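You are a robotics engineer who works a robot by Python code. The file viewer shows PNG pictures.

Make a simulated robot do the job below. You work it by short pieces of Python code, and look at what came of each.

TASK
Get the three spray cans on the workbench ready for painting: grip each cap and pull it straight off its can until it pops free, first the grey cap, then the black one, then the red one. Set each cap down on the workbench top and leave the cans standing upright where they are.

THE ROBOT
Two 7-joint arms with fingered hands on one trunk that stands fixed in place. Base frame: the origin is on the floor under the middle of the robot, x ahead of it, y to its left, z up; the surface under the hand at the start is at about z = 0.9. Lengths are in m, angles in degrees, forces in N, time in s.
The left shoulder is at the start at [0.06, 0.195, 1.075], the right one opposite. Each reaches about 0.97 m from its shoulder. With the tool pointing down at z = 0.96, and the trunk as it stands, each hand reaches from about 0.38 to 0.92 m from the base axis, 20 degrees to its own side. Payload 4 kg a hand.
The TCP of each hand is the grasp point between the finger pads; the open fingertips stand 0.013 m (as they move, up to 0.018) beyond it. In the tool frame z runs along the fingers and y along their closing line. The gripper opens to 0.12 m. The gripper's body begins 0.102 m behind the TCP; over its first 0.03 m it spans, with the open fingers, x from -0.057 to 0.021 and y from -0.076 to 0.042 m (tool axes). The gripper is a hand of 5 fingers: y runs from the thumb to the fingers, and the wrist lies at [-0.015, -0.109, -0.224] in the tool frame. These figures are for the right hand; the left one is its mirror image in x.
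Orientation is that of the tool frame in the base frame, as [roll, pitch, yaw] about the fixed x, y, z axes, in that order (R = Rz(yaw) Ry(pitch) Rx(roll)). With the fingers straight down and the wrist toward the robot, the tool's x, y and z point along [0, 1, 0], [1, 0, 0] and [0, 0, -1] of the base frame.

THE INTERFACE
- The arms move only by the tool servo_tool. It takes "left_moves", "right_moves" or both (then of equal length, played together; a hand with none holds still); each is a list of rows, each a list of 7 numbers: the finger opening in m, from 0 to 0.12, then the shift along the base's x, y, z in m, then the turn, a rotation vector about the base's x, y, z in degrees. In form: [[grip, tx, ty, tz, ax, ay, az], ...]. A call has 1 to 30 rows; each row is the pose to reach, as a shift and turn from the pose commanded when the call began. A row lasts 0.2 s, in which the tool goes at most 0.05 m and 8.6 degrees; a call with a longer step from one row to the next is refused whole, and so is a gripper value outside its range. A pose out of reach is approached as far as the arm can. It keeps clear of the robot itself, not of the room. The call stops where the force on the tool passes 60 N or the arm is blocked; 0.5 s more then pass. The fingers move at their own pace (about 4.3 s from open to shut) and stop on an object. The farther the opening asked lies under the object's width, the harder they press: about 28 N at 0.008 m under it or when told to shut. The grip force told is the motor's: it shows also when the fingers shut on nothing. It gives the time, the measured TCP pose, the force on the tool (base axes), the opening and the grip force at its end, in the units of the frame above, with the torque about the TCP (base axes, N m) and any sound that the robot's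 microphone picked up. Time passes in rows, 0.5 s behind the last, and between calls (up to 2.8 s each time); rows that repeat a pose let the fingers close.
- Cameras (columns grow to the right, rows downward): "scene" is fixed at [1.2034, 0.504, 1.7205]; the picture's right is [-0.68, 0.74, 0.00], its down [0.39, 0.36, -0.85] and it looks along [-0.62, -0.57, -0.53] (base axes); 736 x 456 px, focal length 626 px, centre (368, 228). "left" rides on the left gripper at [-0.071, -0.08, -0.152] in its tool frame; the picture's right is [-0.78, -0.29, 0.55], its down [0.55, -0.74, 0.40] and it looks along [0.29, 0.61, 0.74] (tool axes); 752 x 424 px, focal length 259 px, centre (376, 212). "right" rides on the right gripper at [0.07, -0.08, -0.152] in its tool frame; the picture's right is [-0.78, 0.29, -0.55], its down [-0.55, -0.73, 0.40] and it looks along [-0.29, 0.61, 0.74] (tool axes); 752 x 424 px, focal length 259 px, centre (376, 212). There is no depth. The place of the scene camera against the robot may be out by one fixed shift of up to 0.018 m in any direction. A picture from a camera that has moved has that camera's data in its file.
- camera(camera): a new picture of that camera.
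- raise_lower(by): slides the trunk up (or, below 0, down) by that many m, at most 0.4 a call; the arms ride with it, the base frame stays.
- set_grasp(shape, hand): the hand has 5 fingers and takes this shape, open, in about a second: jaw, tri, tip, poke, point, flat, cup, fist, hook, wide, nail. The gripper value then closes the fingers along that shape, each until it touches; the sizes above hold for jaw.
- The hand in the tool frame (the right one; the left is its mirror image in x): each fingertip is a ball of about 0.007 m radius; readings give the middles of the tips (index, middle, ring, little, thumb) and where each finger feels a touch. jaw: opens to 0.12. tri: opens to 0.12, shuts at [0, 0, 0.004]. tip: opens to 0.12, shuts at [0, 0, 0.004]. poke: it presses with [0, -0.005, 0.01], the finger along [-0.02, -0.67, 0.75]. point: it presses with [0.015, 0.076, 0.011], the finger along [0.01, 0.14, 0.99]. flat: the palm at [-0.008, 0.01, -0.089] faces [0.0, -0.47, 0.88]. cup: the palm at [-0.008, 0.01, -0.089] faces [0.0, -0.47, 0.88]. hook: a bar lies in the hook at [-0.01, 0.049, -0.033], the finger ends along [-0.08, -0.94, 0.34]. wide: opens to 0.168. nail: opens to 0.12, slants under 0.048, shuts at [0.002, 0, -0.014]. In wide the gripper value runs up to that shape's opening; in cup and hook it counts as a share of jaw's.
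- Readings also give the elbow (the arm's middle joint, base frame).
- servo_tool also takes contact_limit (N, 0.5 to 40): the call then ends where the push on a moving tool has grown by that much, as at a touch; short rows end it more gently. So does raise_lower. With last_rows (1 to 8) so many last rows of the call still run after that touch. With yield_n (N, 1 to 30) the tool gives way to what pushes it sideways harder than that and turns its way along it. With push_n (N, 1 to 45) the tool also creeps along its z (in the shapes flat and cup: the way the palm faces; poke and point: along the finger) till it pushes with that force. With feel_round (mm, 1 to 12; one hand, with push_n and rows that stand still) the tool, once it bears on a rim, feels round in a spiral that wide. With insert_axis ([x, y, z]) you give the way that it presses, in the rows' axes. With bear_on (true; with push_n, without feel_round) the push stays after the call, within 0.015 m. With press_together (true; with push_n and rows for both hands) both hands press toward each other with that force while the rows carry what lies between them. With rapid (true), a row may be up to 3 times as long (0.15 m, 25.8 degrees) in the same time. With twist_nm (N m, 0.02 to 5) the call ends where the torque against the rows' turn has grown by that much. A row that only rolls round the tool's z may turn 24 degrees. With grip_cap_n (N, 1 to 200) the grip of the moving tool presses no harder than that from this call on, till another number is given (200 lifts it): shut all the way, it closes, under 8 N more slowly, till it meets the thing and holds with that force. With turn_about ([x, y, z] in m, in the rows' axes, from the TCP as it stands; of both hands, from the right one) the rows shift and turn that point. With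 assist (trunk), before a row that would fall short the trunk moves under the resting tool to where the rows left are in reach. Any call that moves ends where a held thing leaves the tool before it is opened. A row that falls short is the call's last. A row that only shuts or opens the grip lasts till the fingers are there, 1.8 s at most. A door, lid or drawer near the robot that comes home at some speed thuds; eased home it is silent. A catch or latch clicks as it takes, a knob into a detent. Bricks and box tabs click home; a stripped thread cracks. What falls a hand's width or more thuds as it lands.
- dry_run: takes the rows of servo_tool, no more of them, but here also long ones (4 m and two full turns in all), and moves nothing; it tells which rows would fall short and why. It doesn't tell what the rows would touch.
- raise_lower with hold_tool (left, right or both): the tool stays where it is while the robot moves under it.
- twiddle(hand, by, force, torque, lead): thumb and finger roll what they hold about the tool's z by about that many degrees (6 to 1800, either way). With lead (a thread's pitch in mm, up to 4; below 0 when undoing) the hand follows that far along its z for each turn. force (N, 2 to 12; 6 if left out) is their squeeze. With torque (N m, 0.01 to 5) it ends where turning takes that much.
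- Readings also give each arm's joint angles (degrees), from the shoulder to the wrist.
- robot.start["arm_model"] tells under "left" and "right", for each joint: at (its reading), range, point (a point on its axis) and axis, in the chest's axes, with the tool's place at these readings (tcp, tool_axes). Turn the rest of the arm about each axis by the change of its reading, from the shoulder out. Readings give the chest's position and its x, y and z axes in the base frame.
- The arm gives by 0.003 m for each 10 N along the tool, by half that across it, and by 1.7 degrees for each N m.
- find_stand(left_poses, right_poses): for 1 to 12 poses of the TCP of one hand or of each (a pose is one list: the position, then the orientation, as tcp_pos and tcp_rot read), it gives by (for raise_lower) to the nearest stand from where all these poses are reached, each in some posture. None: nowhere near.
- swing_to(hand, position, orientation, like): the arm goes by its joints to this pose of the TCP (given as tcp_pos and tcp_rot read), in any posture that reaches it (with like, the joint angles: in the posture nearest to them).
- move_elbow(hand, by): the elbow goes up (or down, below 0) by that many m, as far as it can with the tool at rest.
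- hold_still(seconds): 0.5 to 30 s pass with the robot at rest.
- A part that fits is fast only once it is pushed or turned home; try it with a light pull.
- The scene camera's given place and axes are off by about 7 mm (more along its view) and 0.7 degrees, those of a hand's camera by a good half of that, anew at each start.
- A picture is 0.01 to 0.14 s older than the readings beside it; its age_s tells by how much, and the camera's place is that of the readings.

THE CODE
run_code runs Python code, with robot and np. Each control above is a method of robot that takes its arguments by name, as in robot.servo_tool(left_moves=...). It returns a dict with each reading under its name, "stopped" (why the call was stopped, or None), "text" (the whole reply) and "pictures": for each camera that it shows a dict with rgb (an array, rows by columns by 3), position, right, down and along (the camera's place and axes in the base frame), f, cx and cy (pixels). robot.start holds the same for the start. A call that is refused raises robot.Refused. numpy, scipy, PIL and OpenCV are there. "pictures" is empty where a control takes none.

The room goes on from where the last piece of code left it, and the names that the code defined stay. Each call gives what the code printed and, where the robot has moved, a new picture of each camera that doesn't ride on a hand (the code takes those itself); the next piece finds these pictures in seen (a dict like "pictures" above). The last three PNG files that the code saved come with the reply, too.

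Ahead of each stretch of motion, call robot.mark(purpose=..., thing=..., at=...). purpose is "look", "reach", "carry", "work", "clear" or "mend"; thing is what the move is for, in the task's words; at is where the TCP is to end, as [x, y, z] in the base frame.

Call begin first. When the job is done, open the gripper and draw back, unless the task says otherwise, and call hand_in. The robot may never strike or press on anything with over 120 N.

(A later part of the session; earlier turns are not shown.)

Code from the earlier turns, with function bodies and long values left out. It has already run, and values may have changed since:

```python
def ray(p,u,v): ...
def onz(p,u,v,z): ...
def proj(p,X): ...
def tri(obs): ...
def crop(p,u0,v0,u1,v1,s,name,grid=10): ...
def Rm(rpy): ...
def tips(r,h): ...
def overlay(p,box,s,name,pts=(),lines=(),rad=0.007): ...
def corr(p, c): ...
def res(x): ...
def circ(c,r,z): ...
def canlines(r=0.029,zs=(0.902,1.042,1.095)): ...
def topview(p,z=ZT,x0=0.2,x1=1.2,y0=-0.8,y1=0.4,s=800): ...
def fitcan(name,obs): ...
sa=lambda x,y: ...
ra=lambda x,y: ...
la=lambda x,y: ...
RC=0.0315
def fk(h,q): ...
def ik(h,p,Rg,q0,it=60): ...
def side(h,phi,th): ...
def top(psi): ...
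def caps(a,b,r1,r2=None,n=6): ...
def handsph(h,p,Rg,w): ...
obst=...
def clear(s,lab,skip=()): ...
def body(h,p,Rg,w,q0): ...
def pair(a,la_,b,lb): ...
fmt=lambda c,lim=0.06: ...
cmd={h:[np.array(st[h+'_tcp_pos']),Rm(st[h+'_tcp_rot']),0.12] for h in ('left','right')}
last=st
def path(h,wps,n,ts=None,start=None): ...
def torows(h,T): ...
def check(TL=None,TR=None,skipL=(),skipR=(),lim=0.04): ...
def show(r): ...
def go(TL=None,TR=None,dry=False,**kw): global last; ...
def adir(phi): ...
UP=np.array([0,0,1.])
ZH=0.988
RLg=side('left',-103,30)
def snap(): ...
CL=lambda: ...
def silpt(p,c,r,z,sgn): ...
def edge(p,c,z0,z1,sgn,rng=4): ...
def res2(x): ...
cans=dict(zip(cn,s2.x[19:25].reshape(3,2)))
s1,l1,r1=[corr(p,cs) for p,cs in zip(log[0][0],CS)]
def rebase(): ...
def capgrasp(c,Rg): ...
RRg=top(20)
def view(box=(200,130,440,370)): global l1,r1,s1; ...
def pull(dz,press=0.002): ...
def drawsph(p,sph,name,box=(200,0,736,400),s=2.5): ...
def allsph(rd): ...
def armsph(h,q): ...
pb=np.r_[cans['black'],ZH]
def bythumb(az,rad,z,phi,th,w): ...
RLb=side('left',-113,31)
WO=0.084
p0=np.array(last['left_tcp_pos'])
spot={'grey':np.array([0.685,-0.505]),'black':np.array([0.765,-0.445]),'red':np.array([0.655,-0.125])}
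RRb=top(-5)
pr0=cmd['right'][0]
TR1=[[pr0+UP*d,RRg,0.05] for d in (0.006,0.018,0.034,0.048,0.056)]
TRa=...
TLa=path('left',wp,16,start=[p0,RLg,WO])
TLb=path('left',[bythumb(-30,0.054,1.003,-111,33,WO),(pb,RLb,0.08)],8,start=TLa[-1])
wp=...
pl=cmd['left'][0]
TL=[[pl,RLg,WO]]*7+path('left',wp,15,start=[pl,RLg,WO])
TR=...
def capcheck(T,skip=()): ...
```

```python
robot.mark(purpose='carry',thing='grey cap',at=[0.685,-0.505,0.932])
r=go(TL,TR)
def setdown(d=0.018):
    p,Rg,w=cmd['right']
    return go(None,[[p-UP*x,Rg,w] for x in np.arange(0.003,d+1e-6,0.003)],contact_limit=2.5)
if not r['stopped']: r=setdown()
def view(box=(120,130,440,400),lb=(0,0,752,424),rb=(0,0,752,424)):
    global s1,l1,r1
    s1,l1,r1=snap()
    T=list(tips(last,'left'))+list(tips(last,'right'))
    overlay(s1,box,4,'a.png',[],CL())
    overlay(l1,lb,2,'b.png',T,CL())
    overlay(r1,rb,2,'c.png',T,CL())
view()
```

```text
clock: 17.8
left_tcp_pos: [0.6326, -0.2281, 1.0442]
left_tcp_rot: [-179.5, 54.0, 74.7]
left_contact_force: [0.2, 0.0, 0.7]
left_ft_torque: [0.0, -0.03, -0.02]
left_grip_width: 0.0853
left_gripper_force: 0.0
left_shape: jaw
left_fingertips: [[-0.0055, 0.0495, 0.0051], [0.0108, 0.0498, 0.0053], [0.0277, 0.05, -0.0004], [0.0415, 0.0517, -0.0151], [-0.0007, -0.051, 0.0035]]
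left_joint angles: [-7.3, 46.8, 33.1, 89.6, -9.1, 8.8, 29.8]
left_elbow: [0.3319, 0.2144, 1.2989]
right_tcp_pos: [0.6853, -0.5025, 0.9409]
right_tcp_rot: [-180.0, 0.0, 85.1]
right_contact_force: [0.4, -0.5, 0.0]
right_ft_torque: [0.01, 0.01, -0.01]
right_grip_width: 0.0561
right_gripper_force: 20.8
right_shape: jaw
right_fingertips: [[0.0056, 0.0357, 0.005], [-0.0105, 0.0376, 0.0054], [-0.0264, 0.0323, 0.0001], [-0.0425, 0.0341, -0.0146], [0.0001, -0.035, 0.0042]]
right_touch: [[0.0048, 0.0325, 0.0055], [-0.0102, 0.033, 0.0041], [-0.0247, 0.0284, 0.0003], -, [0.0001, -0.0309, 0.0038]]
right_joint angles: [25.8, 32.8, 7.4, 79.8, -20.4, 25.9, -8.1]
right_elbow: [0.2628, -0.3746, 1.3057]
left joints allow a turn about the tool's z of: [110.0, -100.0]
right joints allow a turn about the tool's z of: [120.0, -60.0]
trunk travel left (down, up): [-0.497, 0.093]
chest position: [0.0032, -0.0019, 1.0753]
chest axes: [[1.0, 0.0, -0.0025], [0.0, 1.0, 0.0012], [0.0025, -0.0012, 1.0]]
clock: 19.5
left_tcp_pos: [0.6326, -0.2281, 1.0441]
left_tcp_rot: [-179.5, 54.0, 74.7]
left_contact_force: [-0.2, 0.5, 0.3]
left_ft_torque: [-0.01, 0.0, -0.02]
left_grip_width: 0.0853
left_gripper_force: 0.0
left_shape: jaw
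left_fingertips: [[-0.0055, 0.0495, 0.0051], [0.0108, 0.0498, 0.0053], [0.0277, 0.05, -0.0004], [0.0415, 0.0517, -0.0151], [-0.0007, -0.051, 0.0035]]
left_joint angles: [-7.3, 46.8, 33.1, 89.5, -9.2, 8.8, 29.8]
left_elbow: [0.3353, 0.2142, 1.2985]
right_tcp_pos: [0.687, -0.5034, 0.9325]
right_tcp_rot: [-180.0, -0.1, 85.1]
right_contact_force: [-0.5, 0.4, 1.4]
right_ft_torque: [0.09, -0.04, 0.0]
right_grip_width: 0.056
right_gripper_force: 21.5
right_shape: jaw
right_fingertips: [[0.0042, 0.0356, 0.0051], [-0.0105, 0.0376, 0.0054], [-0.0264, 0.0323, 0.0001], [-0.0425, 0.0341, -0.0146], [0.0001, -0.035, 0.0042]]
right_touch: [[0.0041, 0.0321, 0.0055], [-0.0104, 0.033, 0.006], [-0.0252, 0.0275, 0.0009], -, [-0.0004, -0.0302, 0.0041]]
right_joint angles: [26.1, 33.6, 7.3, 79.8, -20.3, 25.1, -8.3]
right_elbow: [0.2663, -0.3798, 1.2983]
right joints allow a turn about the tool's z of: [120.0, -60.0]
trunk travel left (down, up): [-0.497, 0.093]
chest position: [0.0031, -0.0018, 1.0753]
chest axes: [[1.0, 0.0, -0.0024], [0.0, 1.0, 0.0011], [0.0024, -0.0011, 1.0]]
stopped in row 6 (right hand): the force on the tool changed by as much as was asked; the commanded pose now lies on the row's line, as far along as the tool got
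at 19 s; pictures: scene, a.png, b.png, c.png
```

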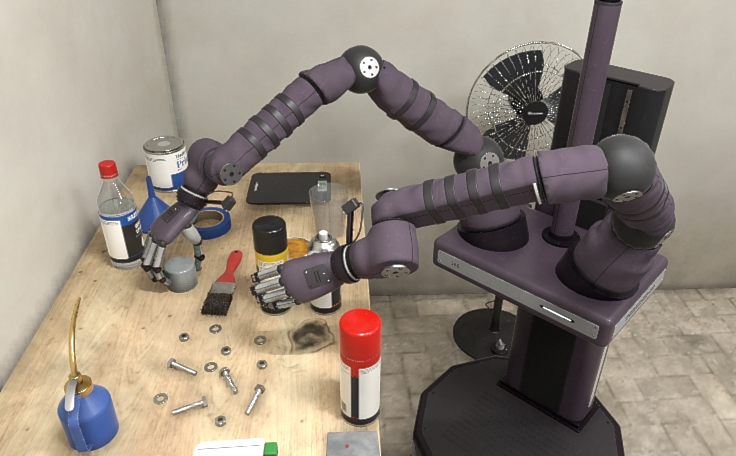

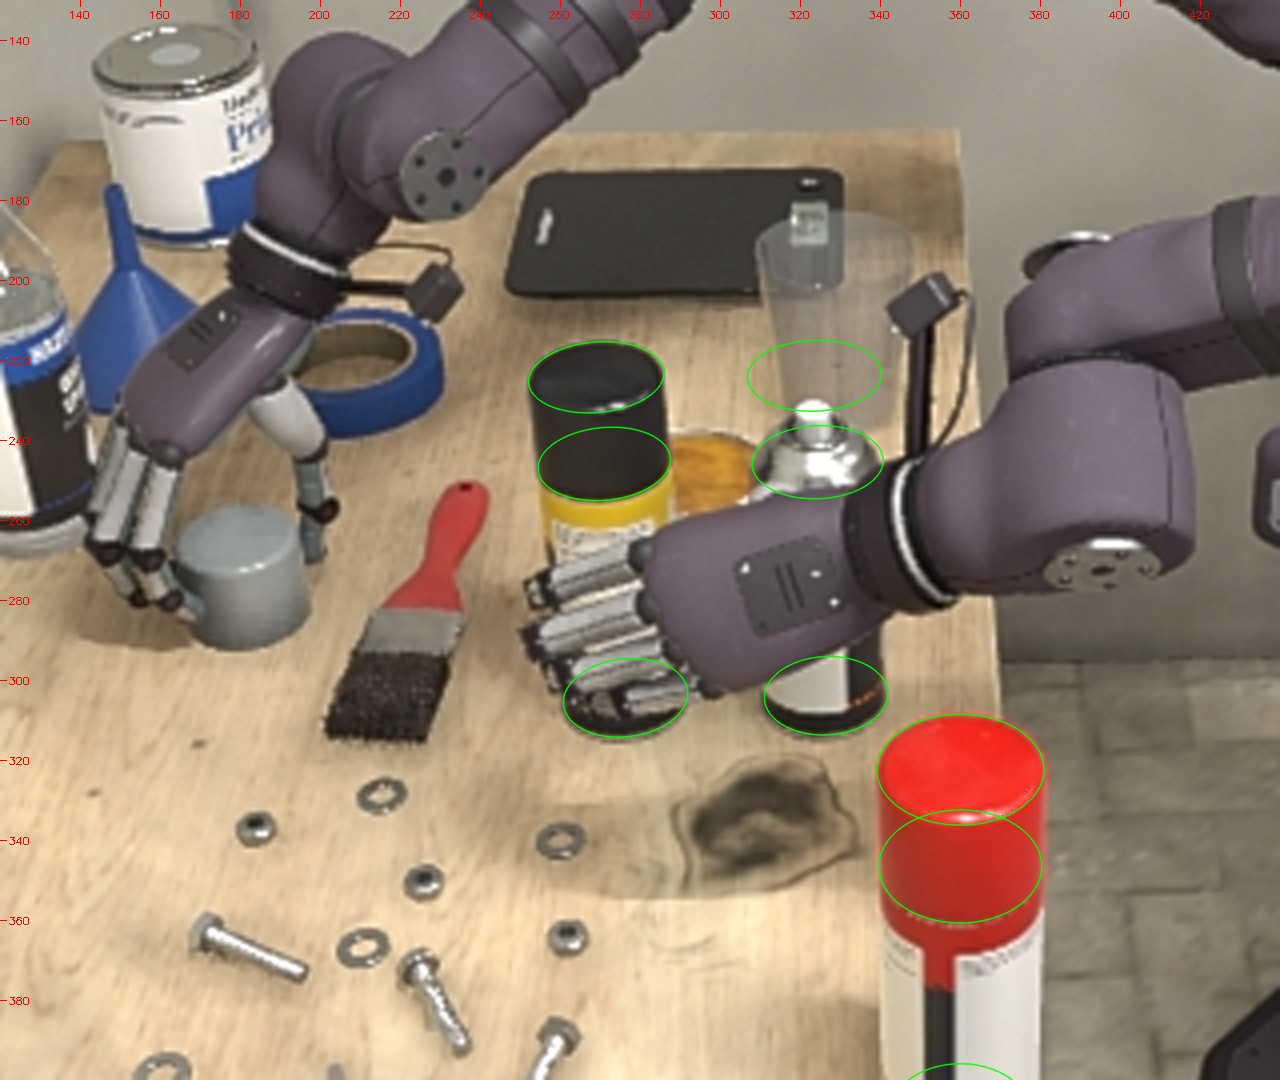

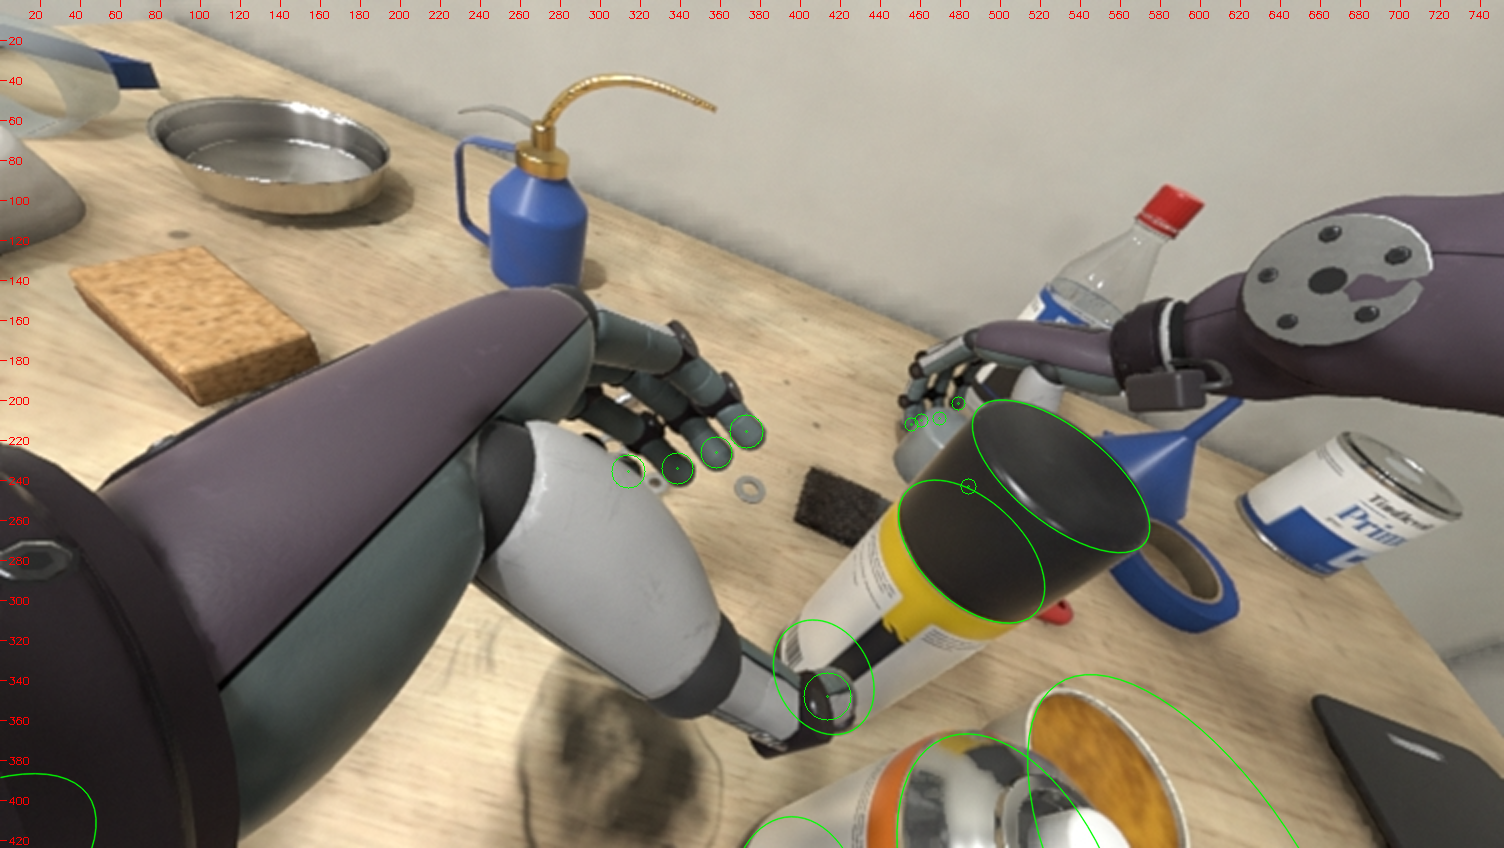

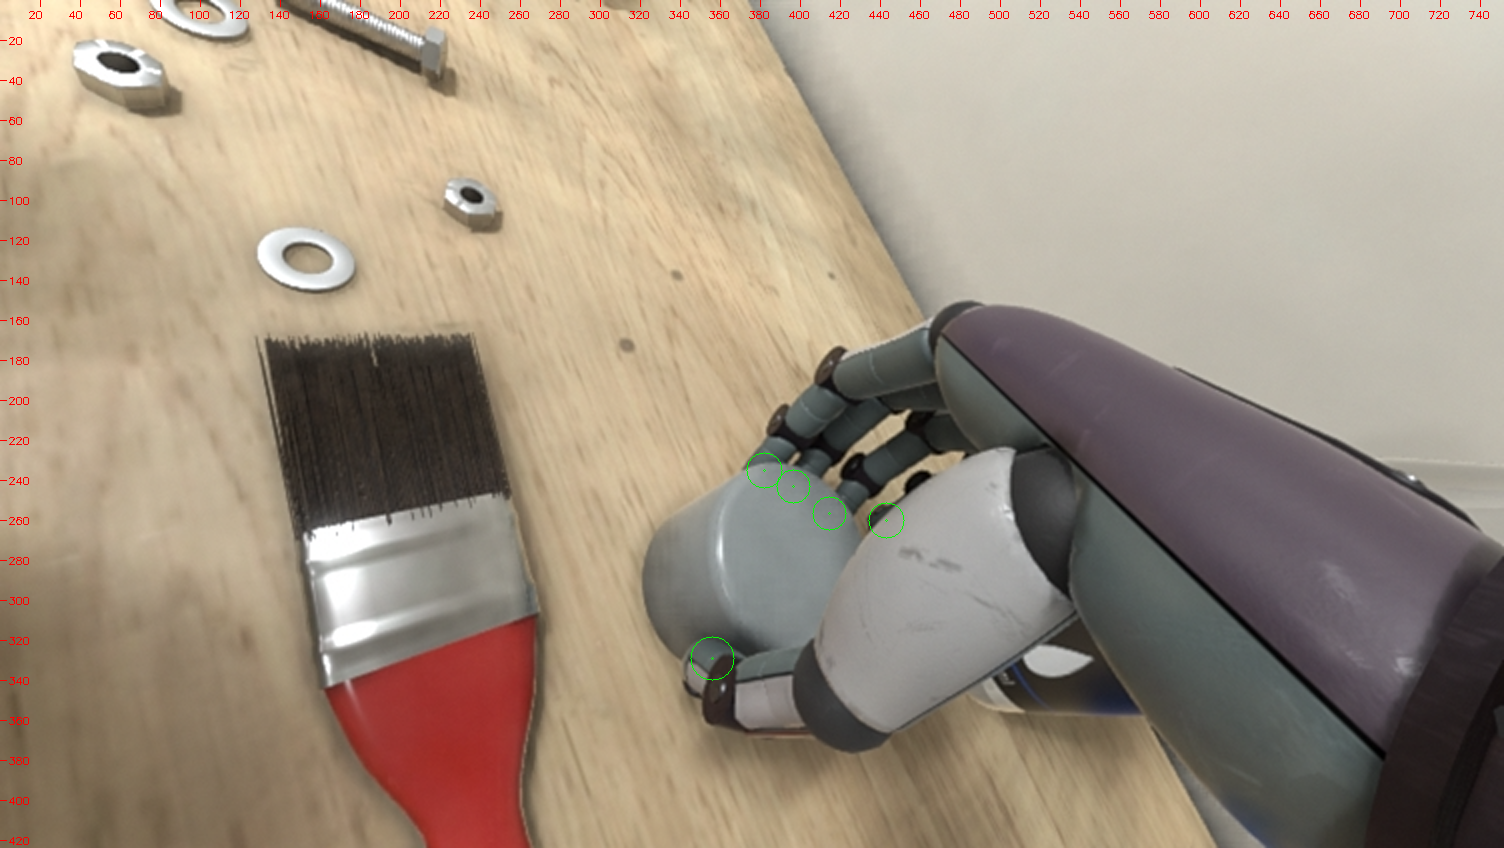

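```python
cmd['right'][1]=RRb
pr0=cmd['right'][0].copy()
obst['greycap']=(pr0[0],pr0[1]-0.003,RC,0.956)
ZG=1.078
pc=capgrasp(cans['black'],RRb)
TR=path('right',[(pr0+UP*0.05,RRb,0.086),(np.r_[0.655,-0.435,1.11],RRb,0.088),(np.r_[0.615,-0.343,1.145],RRb,0.088),(pc+UP*0.04,RRb,0.088),(pc,RRb,0.088)],19,ts=[0.15,0.48,0.70,0.86,1],start=[pr0,RRb,0.084])
TL=path('left',[bythumb(-10,0.055,1.022,-109,35,WO),bythumb(-35,0.0505,1.002,-111.5,33,WO),(pb,RLb,WO)],12)
TL=TL+[[pb,RLb,0.05]]*7
check(TL,TR,lim=0.05);go(TL,TR,dry=True)
```

```text
0 L [ 0.631 -0.23   1.041] grey:16(thumb) black:46(thumb) red:35(flange) | R [ 0.687 -0.503  0.935] greycap:4(thumb) bench:16(finger) | pair 154 finger cam 
1 L [ 0.631 -0.235  1.038] grey:15(thumb) black:42(thumb) red:34(flange) | R [ 0.687 -0.503  0.942] greycap:6(thumb) bench:24(finger) | pair 152 finger cam 
2 L [ 0.631 -0.242  1.034] grey:15(thumb) black:35(thumb) red:32(flange) | R [ 0.687 -0.503  0.954] greycap:9(thumb) bench:36(finger) | pair 152 finger cam 
3 L [ 0.63  -0.251  1.028] grey:14(thumb) black:28(thumb) red:30(flange) | R [ 0.687 -0.503  0.97 ] greycap:11(finger) | pair 155 finger cam 
4 L [ 0.628 -0.26   1.021] grey:14(thumb) black:21(thumb) red:27(flange) | R [ 0.687 -0.503  0.99 ] greycap:24(finger) | pair 163 finger cam 
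5 L [ 0.622 -0.268  1.012] grey:12(thumb) black:16(thumb) red:27(flange) | R [ 0.684 -0.497  1.017] greycap:47(finger) | pair 178 finger cam 
6 L [ 0.616 -0.276  1.005] grey:9(thumb) black:12(thumb) red:30(flange) | R [ 0.677 -0.483  1.048]  | pair 165 finger thumb 
7 L [ 0.61  -0.285  0.999] grey:8(thumb) black:10(thumb) red:36(flange) | R [ 0.668 -0.463  1.08 ]  | pair 151 finger thumb 
8 L [ 0.605 -0.293  0.994] grey:8(thumb) black:8(thumb) red:42(flange) | R [ 0.658 -0.441  1.105]  | pair 144 finger thumb 
9 L [ 0.601 -0.3    0.991] grey:8(thumb) black:7(thumb) red:48(flange) | R [ 0.645 -0.413  1.123]  | pair 135 finger finger 
10 L [ 0.599 -0.304  0.989] grey:9(thumb) black:7(thumb) bench:49(finger) | R [ 0.629 -0.377  1.138] black:39(thumb) | pair 118 finger finger 
11 L [ 0.598 -0.306  0.988] grey:9(thumb) black:7(thumb) bench:48(finger) | R [ 0.616 -0.345  1.145] black:32(thumb) | pair 105 finger finger 
12 L [ 0.598 -0.306  0.988] grey:14(thumb) black:-3(thumb) bench:47(finger) | R [ 0.606 -0.322  1.139] black:25(thumb) | pair 86 palm finger 
13 L [ 0.598 -0.306  0.988] grey:14(thumb) black:-3(thumb) bench:47(finger) | R [ 0.599 -0.306  1.125] grey:34(thumb) black:17(thumb) | pair 65 palm finger 
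14 L [ 0.598 -0.306  0.988] grey:14(thumb) black:-3(thumb) bench:47(finger) | R [ 0.598 -0.303  1.112] grey:29(thumb) black:12(finger) | pair 54 palm finger 
15 L [ 0.598 -0.306  0.988] grey:14(thumb) black:-3(thumb) bench:47(finger) | R [ 0.598 -0.303  1.099] grey:27(thumb) black:9(thumb) | pair 44 finger finger 
16 L [ 0.598 -0.306  0.988] grey:14(thumb) black:-3(thumb) bench:47(finger) | R [ 0.598 -0.303  1.088] grey:26(thumb) black:7(thumb) | pair 35 finger finger 
17 L [ 0.598 -0.306  0.988] grey:14(thumb) black:-3(thumb) bench:47(finger) | R [ 0.598 -0.303  1.081] grey:26(thumb) black:5(thumb) | pair 29 finger finger 
18 L [ 0.598 -0.306  0.988] grey:14(thumb) black:-3(thumb) bench:47(finger) | R [ 0.598 -0.303  1.078] grey:26(thumb) black:4(thumb) | pair 27 finger finger 
every row is in reach
left fingertips at the last pose, as now bent (base frame): [[0.641, -0.332, 0.99], [0.645, -0.324, 0.976], [0.65, -0.312, 0.965], [0.66, -0.294, 0.96], [0.551, -0.29, 0.986]]
right fingertips at the last pose, as now bent (base frame): [[0.633, -0.301, 1.072], [0.633, -0.317, 1.072], [0.626, -0.332, 1.077], [0.627, -0.348, 1.092], [0.562, -0.3, 1.073]]
at 19 s; pictures: scene
```

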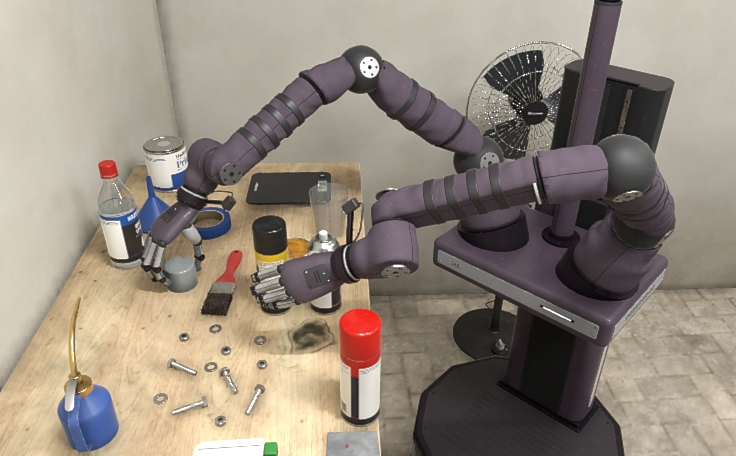

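```python
robot.mark(purpose='clear',thing='grey cap',at=[float(v) for v in pr0])
r=go(None,[[pr0,RRb,0.084]])
TR=path('right',[(pr0+UP*0.05,RRb,0.088),(np.r_[0.655,-0.435,1.112],RRb,0.088),(np.r_[0.615,-0.343,1.15],RRb,0.088),(pc+UP*0.052,RRb,0.088),(pc,RRb,0.088)],20,ts=[0.14,0.45,0.66,0.81,1])
TL=TL[:12]+[TL[11]]+[[pb,RLb,0.05]]*7
if not r['stopped'] and r['right_grip_width']>0.078:
    robot.mark(purpose='reach',thing='black cap and its can',at=[float(v) for v in pc])
    r=go(TL,TR)
view((160,130,420,380),(250,0,752,424),(130,100,560,424))
```

```text
clock: 20.6
left_tcp_pos: [0.6325, -0.2282, 1.0442]
left_tcp_rot: [-179.5, 54.0, 74.7]
left_contact_force: [0.9, 0.5, -0.9]
left_mean force: [0.06, 0.12, 0.01]
left_ft_torque: [0.0, -0.05, 0.0]
left_grip_width: 0.0853
left_gripper_force: 0.0
left_shape: jaw
left_fingertips: [[-0.0055, 0.0495, 0.0051], [0.0108, 0.0498, 0.0053], [0.0277, 0.05, -0.0004], [0.0415, 0.0517, -0.0151], [-0.0007, -0.051, 0.0035]]
left_joint angles: [-7.3, 46.8, 33.1, 89.6, -9.1, 8.8, 29.8]
left_elbow: [0.3308, 0.2159, 1.3001]
right_tcp_pos: [0.6849, -0.5028, 0.9316]
right_tcp_rot: [-180.0, 0.0, 85.1]
right_contact_force: [-0.8, -0.9, 0.4]
right_mean force: [0.07, 0.28, 0.86]
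right_ft_torque: [-0.01, 0.03, -0.04]
right_grip_width: 0.0862
right_gripper_force: 0.1
right_shape: jaw
right_fingertips: [[0.0066, 0.0487, 0.0041], [-0.011, 0.0482, 0.0046], [-0.0276, 0.0495, 0.0005], [-0.0428, 0.0522, -0.0154], [0.0003, -0.0507, 0.0044]]
right_joint angles: [26.0, 33.4, 7.1, 80.2, -20.4, 24.8, -8.2]
right_elbow: [0.2677, -0.3765, 1.2995]
right joints allow a turn about the tool's z of: [120.0, -60.0]
trunk travel left (down, up): [-0.497, 0.093]
chest position: [0.0032, -0.0019, 1.0753]
chest axes: [[1.0, 0.0, -0.0025], [0.0, 1.0, 0.0012], [0.0025, -0.0012, 1.0]]
clock: 25.3
left_tcp_pos: [0.5982, -0.3059, 0.9895]
left_tcp_rot: [-179.8, 59.1, 67.6]
left_contact_force: [-0.6, -0.1, 0.3]
left_ft_torque: [-0.03, -0.11, -0.02]
left_grip_width: 0.055
left_gripper_force: 20.0
left_shape: jaw
left_fingertips: [[-0.0067, 0.0364, 0.0055], [0.0104, 0.0374, 0.0053], [0.0281, 0.0341, -0.0001], [0.0414, 0.0319, -0.0152], [-0.0008, -0.0375, 0.0032]]
left_touch: [[-0.0061, 0.0313, 0.0051], [0.0112, 0.0329, 0.0053], [0.0269, 0.0302, 0.0014], -, [0.0007, -0.0327, 0.0033]]
left_joint angles: [-6.6, 60.2, 40.3, 85.5, -11.2, 5.7, 24.1]
left_elbow: [0.3735, 0.191, 1.237]
right_tcp_pos: [0.5961, -0.3038, 1.0771]
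right_tcp_rot: [-180.0, 0.0, 85.1]
right_contact_force: [1.1, 0.2, 0.6]
right_ft_torque: [0.01, 0.0, 0.01]
right_grip_width: 0.0887
right_gripper_force: 0.2
right_shape: jaw
right_fingertips: [[0.0062, 0.0507, 0.005], [-0.0102, 0.0509, 0.0051], [-0.028, 0.0515, -0.001], [-0.0428, 0.0534, -0.015], [0.0, -0.0516, 0.004]]
right_joint angles: [2.0, 5.5, 4.7, 112.8, -44.3, 30.6, 33.3]
right_elbow: [0.1315, -0.3146, 1.4029]
left joints allow a turn about the tool's z of: [90.0, -90.0]
right joints allow a turn about the tool's z of: [150.0, -130.0]
trunk travel left (down, up): [-0.497, 0.093]
chest position: [0.0027, -0.0016, 1.0753]
chest axes: [[1.0, 0.0, -0.0021], [0.0, 1.0, 0.001], [0.0021, -0.001, 1.0]]
at 25 s; pictures: scene, a.png, b.png, c.png
```

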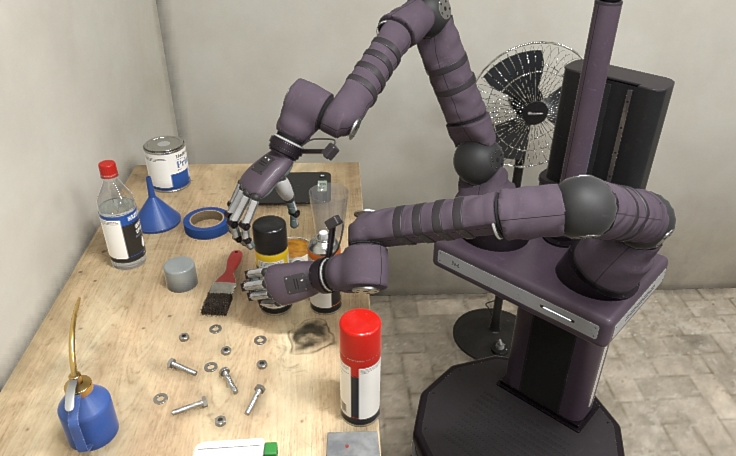

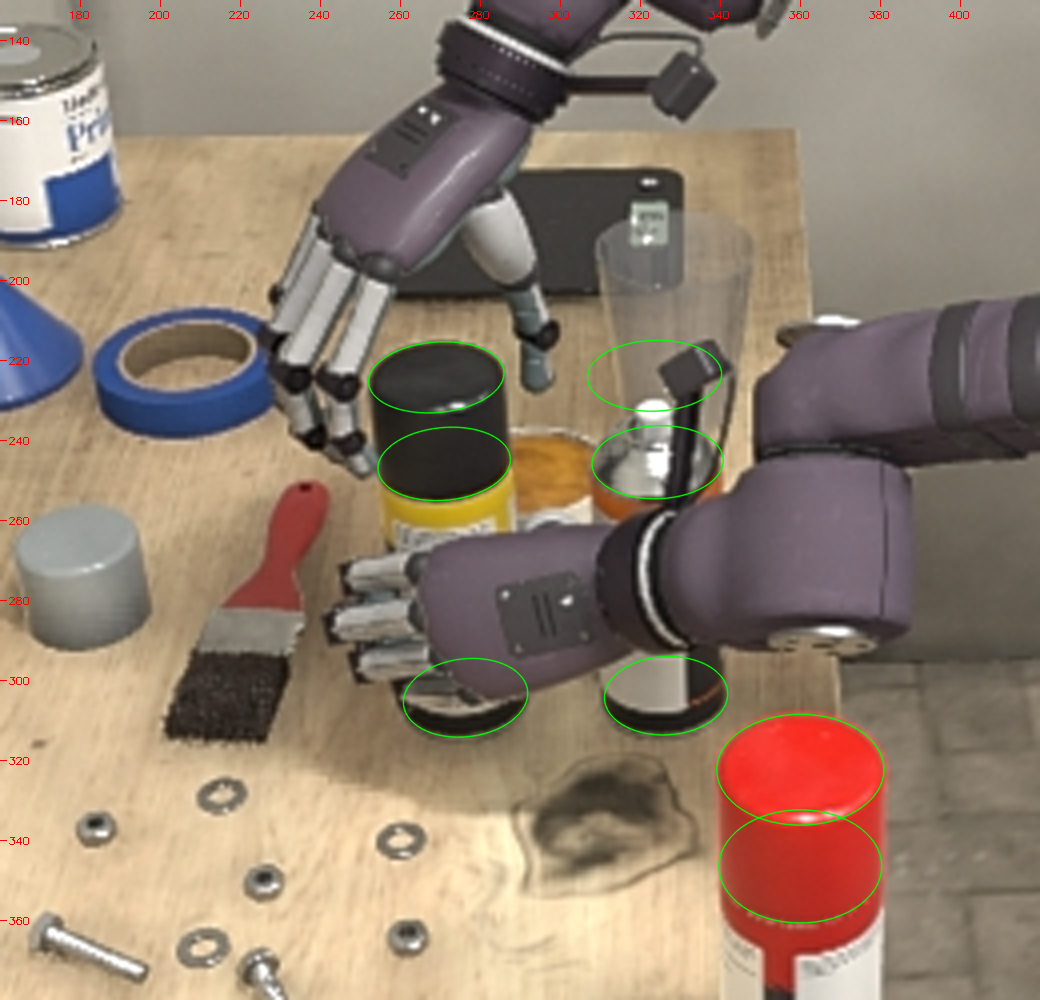

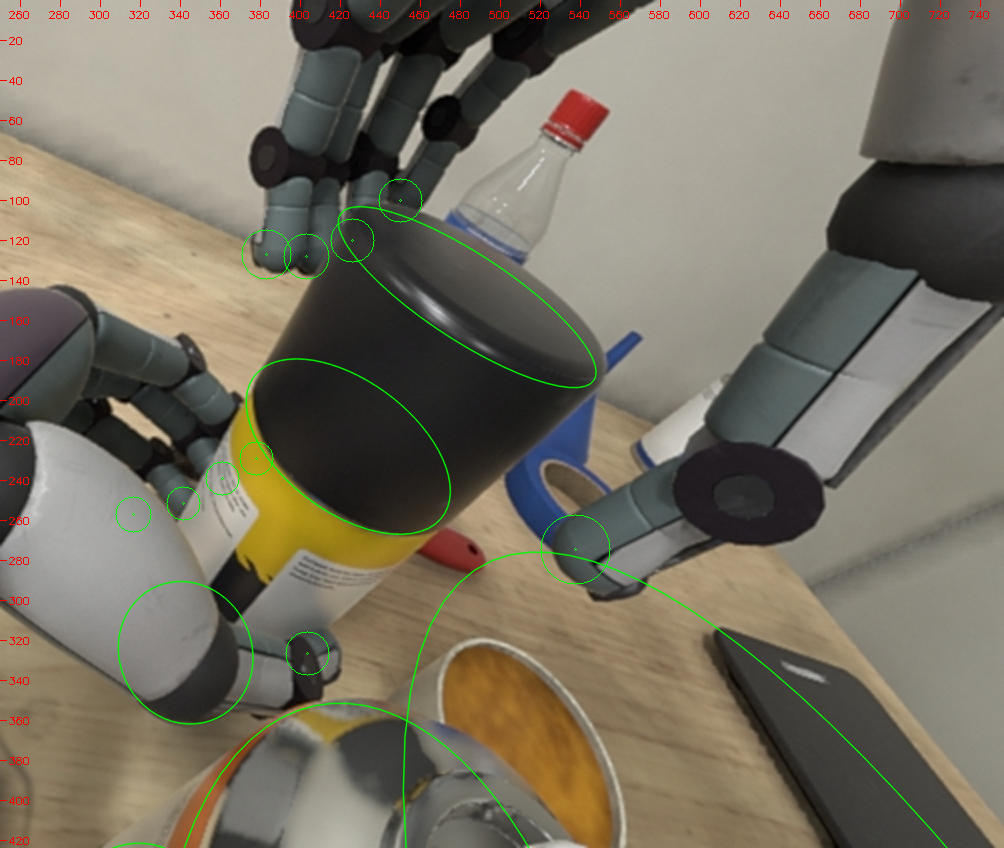

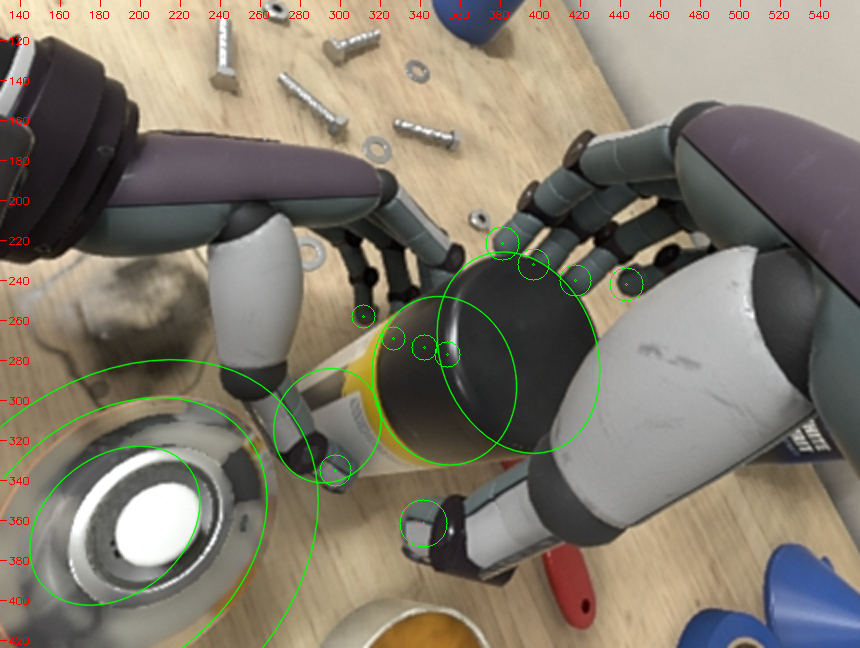

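```python
WG=0.046
r=go([[pb,RLb,WG]],[[pc,RRb,WG]])
if not r['stopped'] and r['right_gripper_force']>15 and np.linalg.norm(r['right_contact_force'])<8:
    robot.mark(purpose='work',thing='black cap',at=[float(v) for v in pc+UP*0.022])
    r=pull([0.002,0.005,0.008,0.011,0.014,0.018,0.022])
view((160,130,420,380),(250,0,752,424),(130,100,560,424))
```

```text
clock: 26.8
left_tcp_pos: [0.598, -0.3058, 0.9895]
left_tcp_rot: [-179.8, 59.1, 67.6]
left_contact_force: [-1.8, 0.8, 0.8]
left_mean force: [-1.16, -0.01, 0.74]
left_ft_torque: [0.0, -0.1, 0.03]
left_grip_width: 0.0548
left_gripper_force: 28.0
left_shape: jaw
left_fingertips: [[-0.0067, 0.0364, 0.0055], [0.0104, 0.0374, 0.0053], [0.0268, 0.0336, 0.0009], [0.0414, 0.0319, -0.0152], [-0.0008, -0.0375, 0.0032]]
left_touch: [[-0.0059, 0.0313, 0.005], [0.0096, 0.0329, 0.0061], [0.0262, 0.0302, 0.0029], -, [-0.0002, -0.0325, 0.0045]]
left_joint angles: [-6.6, 60.2, 40.3, 85.6, -11.1, 5.6, 24.1]
left_elbow: [0.3756, 0.1919, 1.2382]
right_tcp_pos: [0.5966, -0.3038, 1.0774]
right_tcp_rot: [179.9, 0.0, 85.1]
right_contact_force: [2.9, -1.4, 0.6]
right_mean force: [1.38, -0.08, 0.12]
right_ft_torque: [0.02, -0.02, -0.01]
right_grip_width: 0.0554
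right_gripper_force: 28.2
right_shape: jaw
right_fingertips: [[0.0066, 0.037, 0.0046], [-0.0109, 0.0367, 0.0054], [-0.0282, 0.0302, -0.0002], [-0.0422, 0.0313, -0.0146], [0.0006, -0.0359, 0.0041]]
right_touch: [[0.0062, 0.0331, 0.0048], [-0.0093, 0.0326, 0.005], [-0.0232, 0.0258, -0.0003], -, [-0.0005, -0.0309, 0.0043]]
right_joint angles: [2.0, 5.5, 4.7, 112.8, -44.5, 30.6, 33.4]
right_elbow: [0.1315, -0.3146, 1.4029]
left joints allow a turn about the tool's z of: [90.0, -90.0]
right joints allow a turn about the tool's z of: [150.0, -130.0]
trunk travel left (down, up): [-0.497, 0.093]
chest position: [0.0029, -0.0016, 1.0753]
chest axes: [[1.0, 0.0, -0.0022], [0.0, 1.0, 0.0009], [0.0022, -0.0009, 1.0]]
clock: 29.0
left_tcp_pos: [0.5984, -0.306, 0.9892]
left_tcp_rot: [-179.9, 59.1, 67.5]
left_contact_force: [-1.8, -0.3, 4.6]
left_ft_torque: [0.03, -0.09, -0.01]
left_grip_width: 0.0544
left_gripper_force: 28.2
left_shape: jaw
left_fingertips: [[-0.0067, 0.0364, 0.0055], [0.0104, 0.0374, 0.0053], [0.0268, 0.0336, 0.0009], [0.0414, 0.0319, -0.0152], [-0.0001, -0.0375, 0.0039]]
left_touch: [[-0.0059, 0.032, 0.0049], [0.0109, 0.0323, 0.0054], [0.0262, 0.0298, 0.0025], -, [-0.0009, -0.0332, 0.0036]]
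left_joint angles: [-6.6, 60.4, 40.4, 85.4, -11.2, 5.6, 24.0]
left_elbow: [0.3764, 0.1877, 1.2362]
right_tcp_pos: [0.5969, -0.3034, 1.0997]
right_tcp_rot: [179.9, 0.0, 85.1]
right_contact_force: [0.2, -0.5, -0.1]
right_ft_torque: [-0.01, -0.03, -0.02]
right_grip_width: 0.0528
right_gripper_force: 24.8
right_shape: jaw
right_fingertips: [[0.0061, 0.036, 0.0047], [-0.012, 0.0363, 0.0044], [-0.0274, 0.0289, -0.0005], [-0.0422, 0.0313, -0.0146], [0.0017, -0.0367, 0.0042]]
right_touch: [[0.0053, 0.0319, 0.005], [-0.0108, 0.0318, 0.0047], [-0.0252, 0.0257, -0.0002], -, [0.0001, -0.0322, 0.0041]]
right_joint angles: [1.6, 4.9, 5.7, 109.9, -41.5, 34.0, 30.6]
right_elbow: [0.1273, -0.3117, 1.404]
left joints allow a turn about the tool's z of: [90.0, -90.0]
right joints allow a turn about the tool's z of: [140.0, -130.0]
trunk travel left (down, up): [-0.497, 0.093]
chest position: [0.0013, -0.0019, 1.0747]
chest axes: [[1.0, 0.0, -0.0018], [0.0, 1.0, 0.0008], [0.0018, -0.0008, 1.0]]
heard: pop
at 29 s; pictures: scene, a.png, b.png, c.png
```

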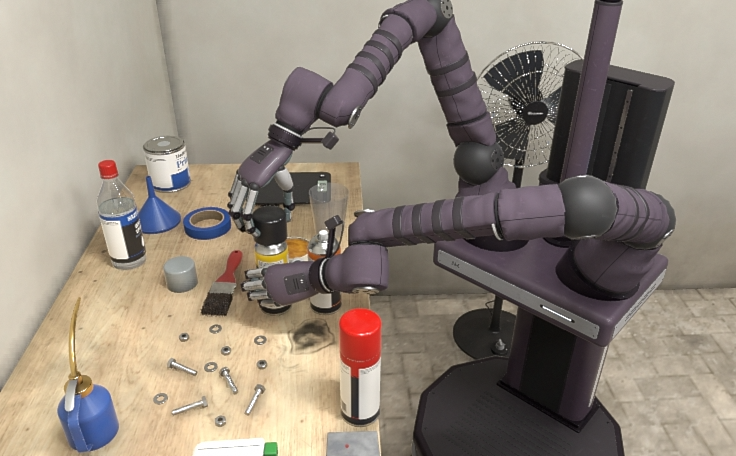

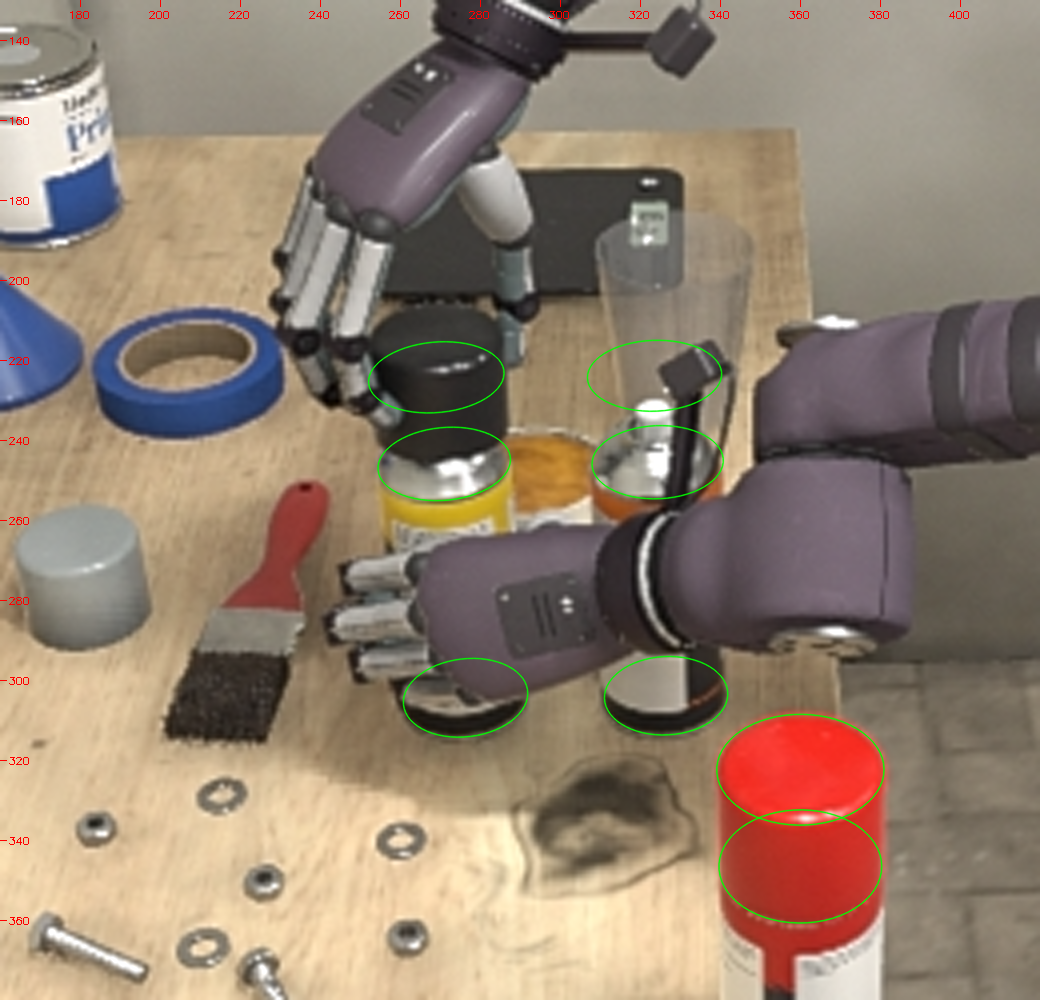

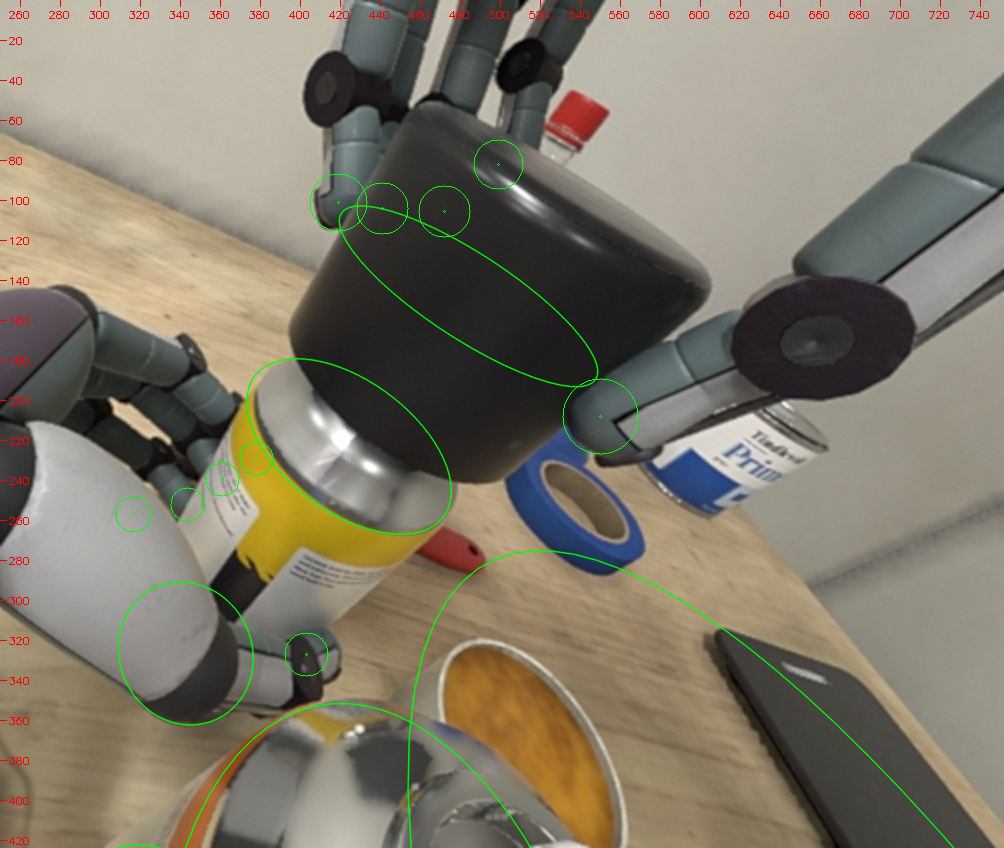

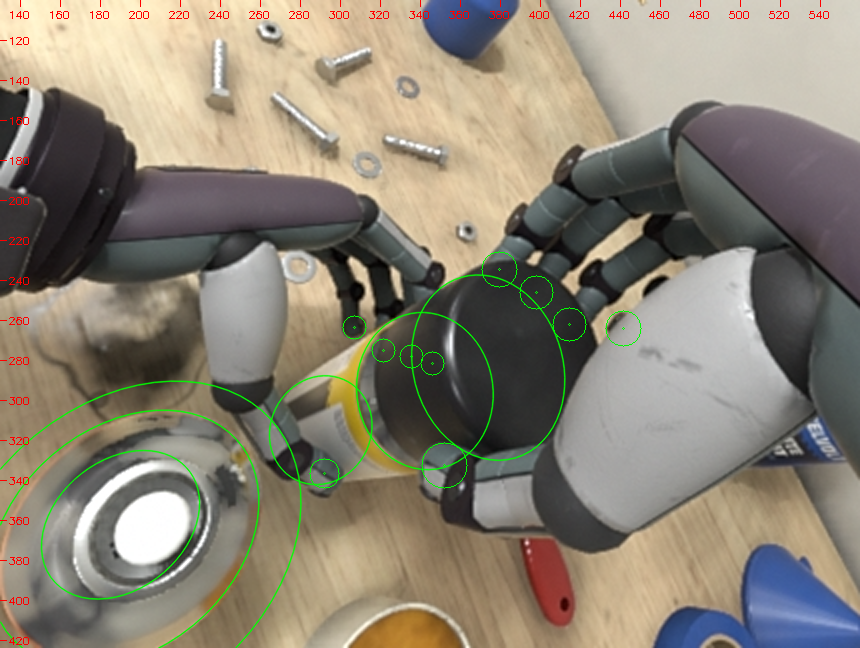

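```python
pl=cmd['left'][0].copy();pr0=cmd['right'][0].copy()
PH=-92;RLr=side('left',PH,32);pred=np.r_[cans['red'],ZH]
preR=pred-adir(PH)*0.06+UP*0.045
wp=[bythumb(-35,0.0515,1.004,-111.5,33,0.082),bythumb(-10,0.055,1.035,-109,35,0.082),bythumb(22,0.062,1.085,-106,37,WO),
    (np.array([0.642,-0.135,1.155]),side('left',-102,38),0.088),(np.array([0.662,-0.03,1.175]),side('left',-98,37),0.088),(np.array([0.682,0.058,1.135]),side('left',-94,35),0.088),(preR,RLr,0.088)]
TL=[[pl,RLb,0.082]]*6+path('left',wp,24,start=[pl,RLb,0.082])
spot['black']=np.array([0.762,-0.447])
TR=path('right',[(pr0+UP*0.046,RRb,WG),(np.r_[0.655,-0.365,1.162],RRb,WG),(np.r_[0.73,-0.428,1.11],RRb,WG),(np.r_[spot['black']+[-0.004,0.002],1.01],RRb,WG),(np.r_[spot['black'],0.942],RRb,WG)],22,ts=[0.16,0.38,0.63,0.85,1])
TR=TR+[TR[-1]]*8
check(TL,TR,lim=0.05);capcheck(TR);go(TL,TR,dry=True)
a,la_,q,e=body('left',pred,RLr,0.085,[10,39,45,118,-9,-10,30]);print(q.round(),e,fmt(clear(a,la_),0.1))
for psi in (-10,0,10,20):
    b,lb,q,e=body('right',capgrasp(cans['red'],top(psi)),top(psi),0.085,last['right_joint angles'])
    cam=[i for i,l in enumerate(lb) if l=='cam']
    print(psi,fmt(clear(b,lb)),pair(a,la_,b,lb),pair(a,la_,b[cam],['cam']*len(cam)),q.round())
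```

```text
0 L [ 0.598 -0.306  0.986] grey:10(thumb) black:6(thumb) bench:46(finger) | R [ 0.598 -0.303  1.102] grey:33(thumb) black:-2(thumb) | pair 48 palm finger 
1 L [ 0.598 -0.306  0.986] grey:10(thumb) black:6(thumb) bench:46(finger) | R [ 0.598 -0.303  1.109] grey:34(thumb) black:-2(thumb) | pair 52 palm finger 
2 L [ 0.598 -0.306  0.986] grey:10(thumb) black:6(thumb) bench:46(finger) | R [ 0.598 -0.303  1.119] grey:35(thumb) black:1(finger) | pair 59 palm finger 
3 L [ 0.598 -0.306  0.986] grey:10(thumb) black:6(thumb) bench:46(finger) | R [ 0.598 -0.303  1.13 ] grey:39(thumb) black:11(finger) | pair 68 palm finger 
4 L [ 0.598 -0.306  0.986] grey:10(thumb) black:6(thumb) bench:46(finger) | R [ 0.598 -0.303  1.141] grey:45(thumb) black:22(finger) | pair 77 palm finger 
5 L [ 0.598 -0.306  0.986] grey:10(thumb) black:6(thumb) bench:46(finger) | R [ 0.599 -0.304  1.149] black:29(finger) | pair 83 palm finger 
6 L [ 0.599 -0.304  0.987] grey:10(thumb) black:6(thumb) bench:47(finger) | R [ 0.61  -0.317  1.155] black:36(thumb) | pair 95 palm finger 
7 L [ 0.603 -0.297  0.991] grey:9(thumb) black:7(thumb) red:45(flange) | R [ 0.629 -0.338  1.159] black:41(thumb) | pair 113 finger finger 
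8 L [ 0.609 -0.287  0.997] grey:9(thumb) black:8(thumb) red:37(flange) | R [ 0.651 -0.361  1.162] black:48(thumb) | pair 128 finger finger 
9 L [ 0.616 -0.276  1.007] grey:10(thumb) black:12(thumb) red:30(flange) | R [ 0.671 -0.38   1.159]  | pair 139 finger finger 
10 L [ 0.624 -0.264  1.023] grey:13(thumb) black:18(thumb) red:30(flange) | R [ 0.694 -0.4    1.146]  | pair 140 finger thumb 
11 L [ 0.629 -0.251  1.044] grey:14(thumb) black:28(thumb) red:38(flange) | R [ 0.715 -0.417  1.128]  | pair 141 finger thumb 
12 L [ 0.631 -0.236  1.067] grey:16(thumb) black:41(thumb) | R [ 0.731 -0.429  1.109]  | pair 153 finger thumb 
13 L [ 0.633 -0.217  1.09 ] grey:22(thumb) | R [ 0.742 -0.435  1.084]  | pair 155 finger cam 
14 L [ 0.636 -0.195  1.114] grey:35(thumb) | R [ 0.75  -0.441  1.054]  | pair 139 finger cam 
15 L [ 0.638 -0.168  1.137]  | R [ 0.756 -0.444  1.025]  | pair 143 finger cam 
16 L [ 0.641 -0.139  1.153]  | R [ 0.759 -0.445  1.002] greycap:47(thumb) | pair 168 finger cam 
17 L [ 0.646 -0.107  1.163]  | R [ 0.76  -0.446  0.981] greycap:36(thumb) | pair 202 finger cam 
18 L [ 0.653 -0.073  1.171] red:44(finger) | R [ 0.761 -0.447  0.965] black:46(cam) greycap:33(thumb) bench:45(finger) | pair 241 finger cam 
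19 L [ 0.66  -0.039  1.175] red:39(finger) | R [ 0.762 -0.447  0.953] black:43(cam) greycap:33(thumb) bench:33(finger) | pair 269 arm arm 
20 L [ 0.667 -0.005  1.172] red:37(finger) | R [ 0.762 -0.447  0.945] black:43(cam) greycap:33(thumb) bench:25(finger) | pair 269 arm arm 
21 L [0.675 0.03  1.159] red:31(finger) | R [ 0.762 -0.447  0.942] black:42(cam) greycap:33(thumb) bench:22(finger) | pair 269 arm arm 
22 L [0.681 0.054 1.142] red:33(finger) | R [ 0.762 -0.447  0.942] black:42(cam) greycap:33(thumb) bench:22(finger) | pair 269 arm arm 
23 L [0.683 0.061 1.125] red:31(finger) | R [ 0.762 -0.447  0.942] black:42(cam) greycap:33(thumb) bench:22(finger) | pair 269 arm arm 
24 L [0.684 0.064 1.105] red:27(finger) | R [ 0.762 -0.447  0.942] black:42(cam) greycap:33(thumb) bench:22(finger) | pair 269 arm arm 
25 L [0.684 0.067 1.083] red:29(finger) | R [ 0.762 -0.447  0.942] black:42(cam) greycap:33(thumb) bench:22(finger) | pair 269 arm arm 
26 L [0.685 0.068 1.063] red:31(finger) | R [ 0.762 -0.447  0.942] black:42(cam) greycap:33(thumb) bench:22(finger) | pair 269 arm arm 
27 L [0.685 0.069 1.047] red:32(finger) | R [ 0.762 -0.447  0.942] black:42(cam) greycap:33(thumb) bench:22(finger) | pair 269 arm arm 
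28 L [0.685 0.069 1.037] red:32(finger) | R [ 0.762 -0.447  0.942] black:42(cam) greycap:33(thumb) bench:22(finger) | pair 269 arm arm 
29 L [0.685 0.069 1.033] red:32(finger) | R [ 0.762 -0.447  0.942] black:42(cam) greycap:33(thumb) bench:22(finger) | pair 269 arm arm 
cap clearance [-31, -24, -14, -3, 8, 16, 22, 26, 29, 41, 71, 99, 118, 97, 67, 38, 31, 32, 32, 33, 33, 33, 33, 33, 33, 33, 33, 33, 33, 33]
every row is in reach
left fingertips at the last pose, as now bent (base frame): [[0.722, 0.061, 1.035], [0.723, 0.07, 1.021], [0.721, 0.082, 1.01], [0.719, 0.103, 1.005], [0.649, 0.066, 1.032]]
right fingertips at the last pose, as now bent (base frame): [[0.797, -0.444, 0.936], [0.795, -0.462, 0.936], [0.787, -0.477, 0.941], [0.788, -0.492, 0.956], [0.724, -0.442, 0.937]]
[ 33.  46.  53. 103. -22.   5.  29.] 0.00017209773200721533 red:7(thumb) bench:49(finger)
-10 red:3(thumb) (np.float64(0.03897167387514134), 'finger', 'finger') (np.float64(0.04753749740540532), 'cam', 'cam') [-23.  36.  12.  89. -64.  53.  75.]
0 red:3(thumb) (np.float64(0.033209781465077935), 'finger', 'finger') (np.float64(0.04907837799287654), 'cam', 'cam') [-20.  35.  14.  90. -61.  47.  64.]
10 red:3(thumb) (np.float64(0.028568963707380553), 'finger', 'finger') (np.float64(0.05486969708100678), 'cam', 'cam') [-18.  34.  16.  90. -57.  42.  51.]
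20 red:3(thumb) (np.float64(0.02315795384266652), 'finger', 'finger') (np.float64(0.06414111041972526), 'cam', 'cam') [-14.  34.  19.  89. -51.  40.  36.]
at 29 s; pictures: scene
```

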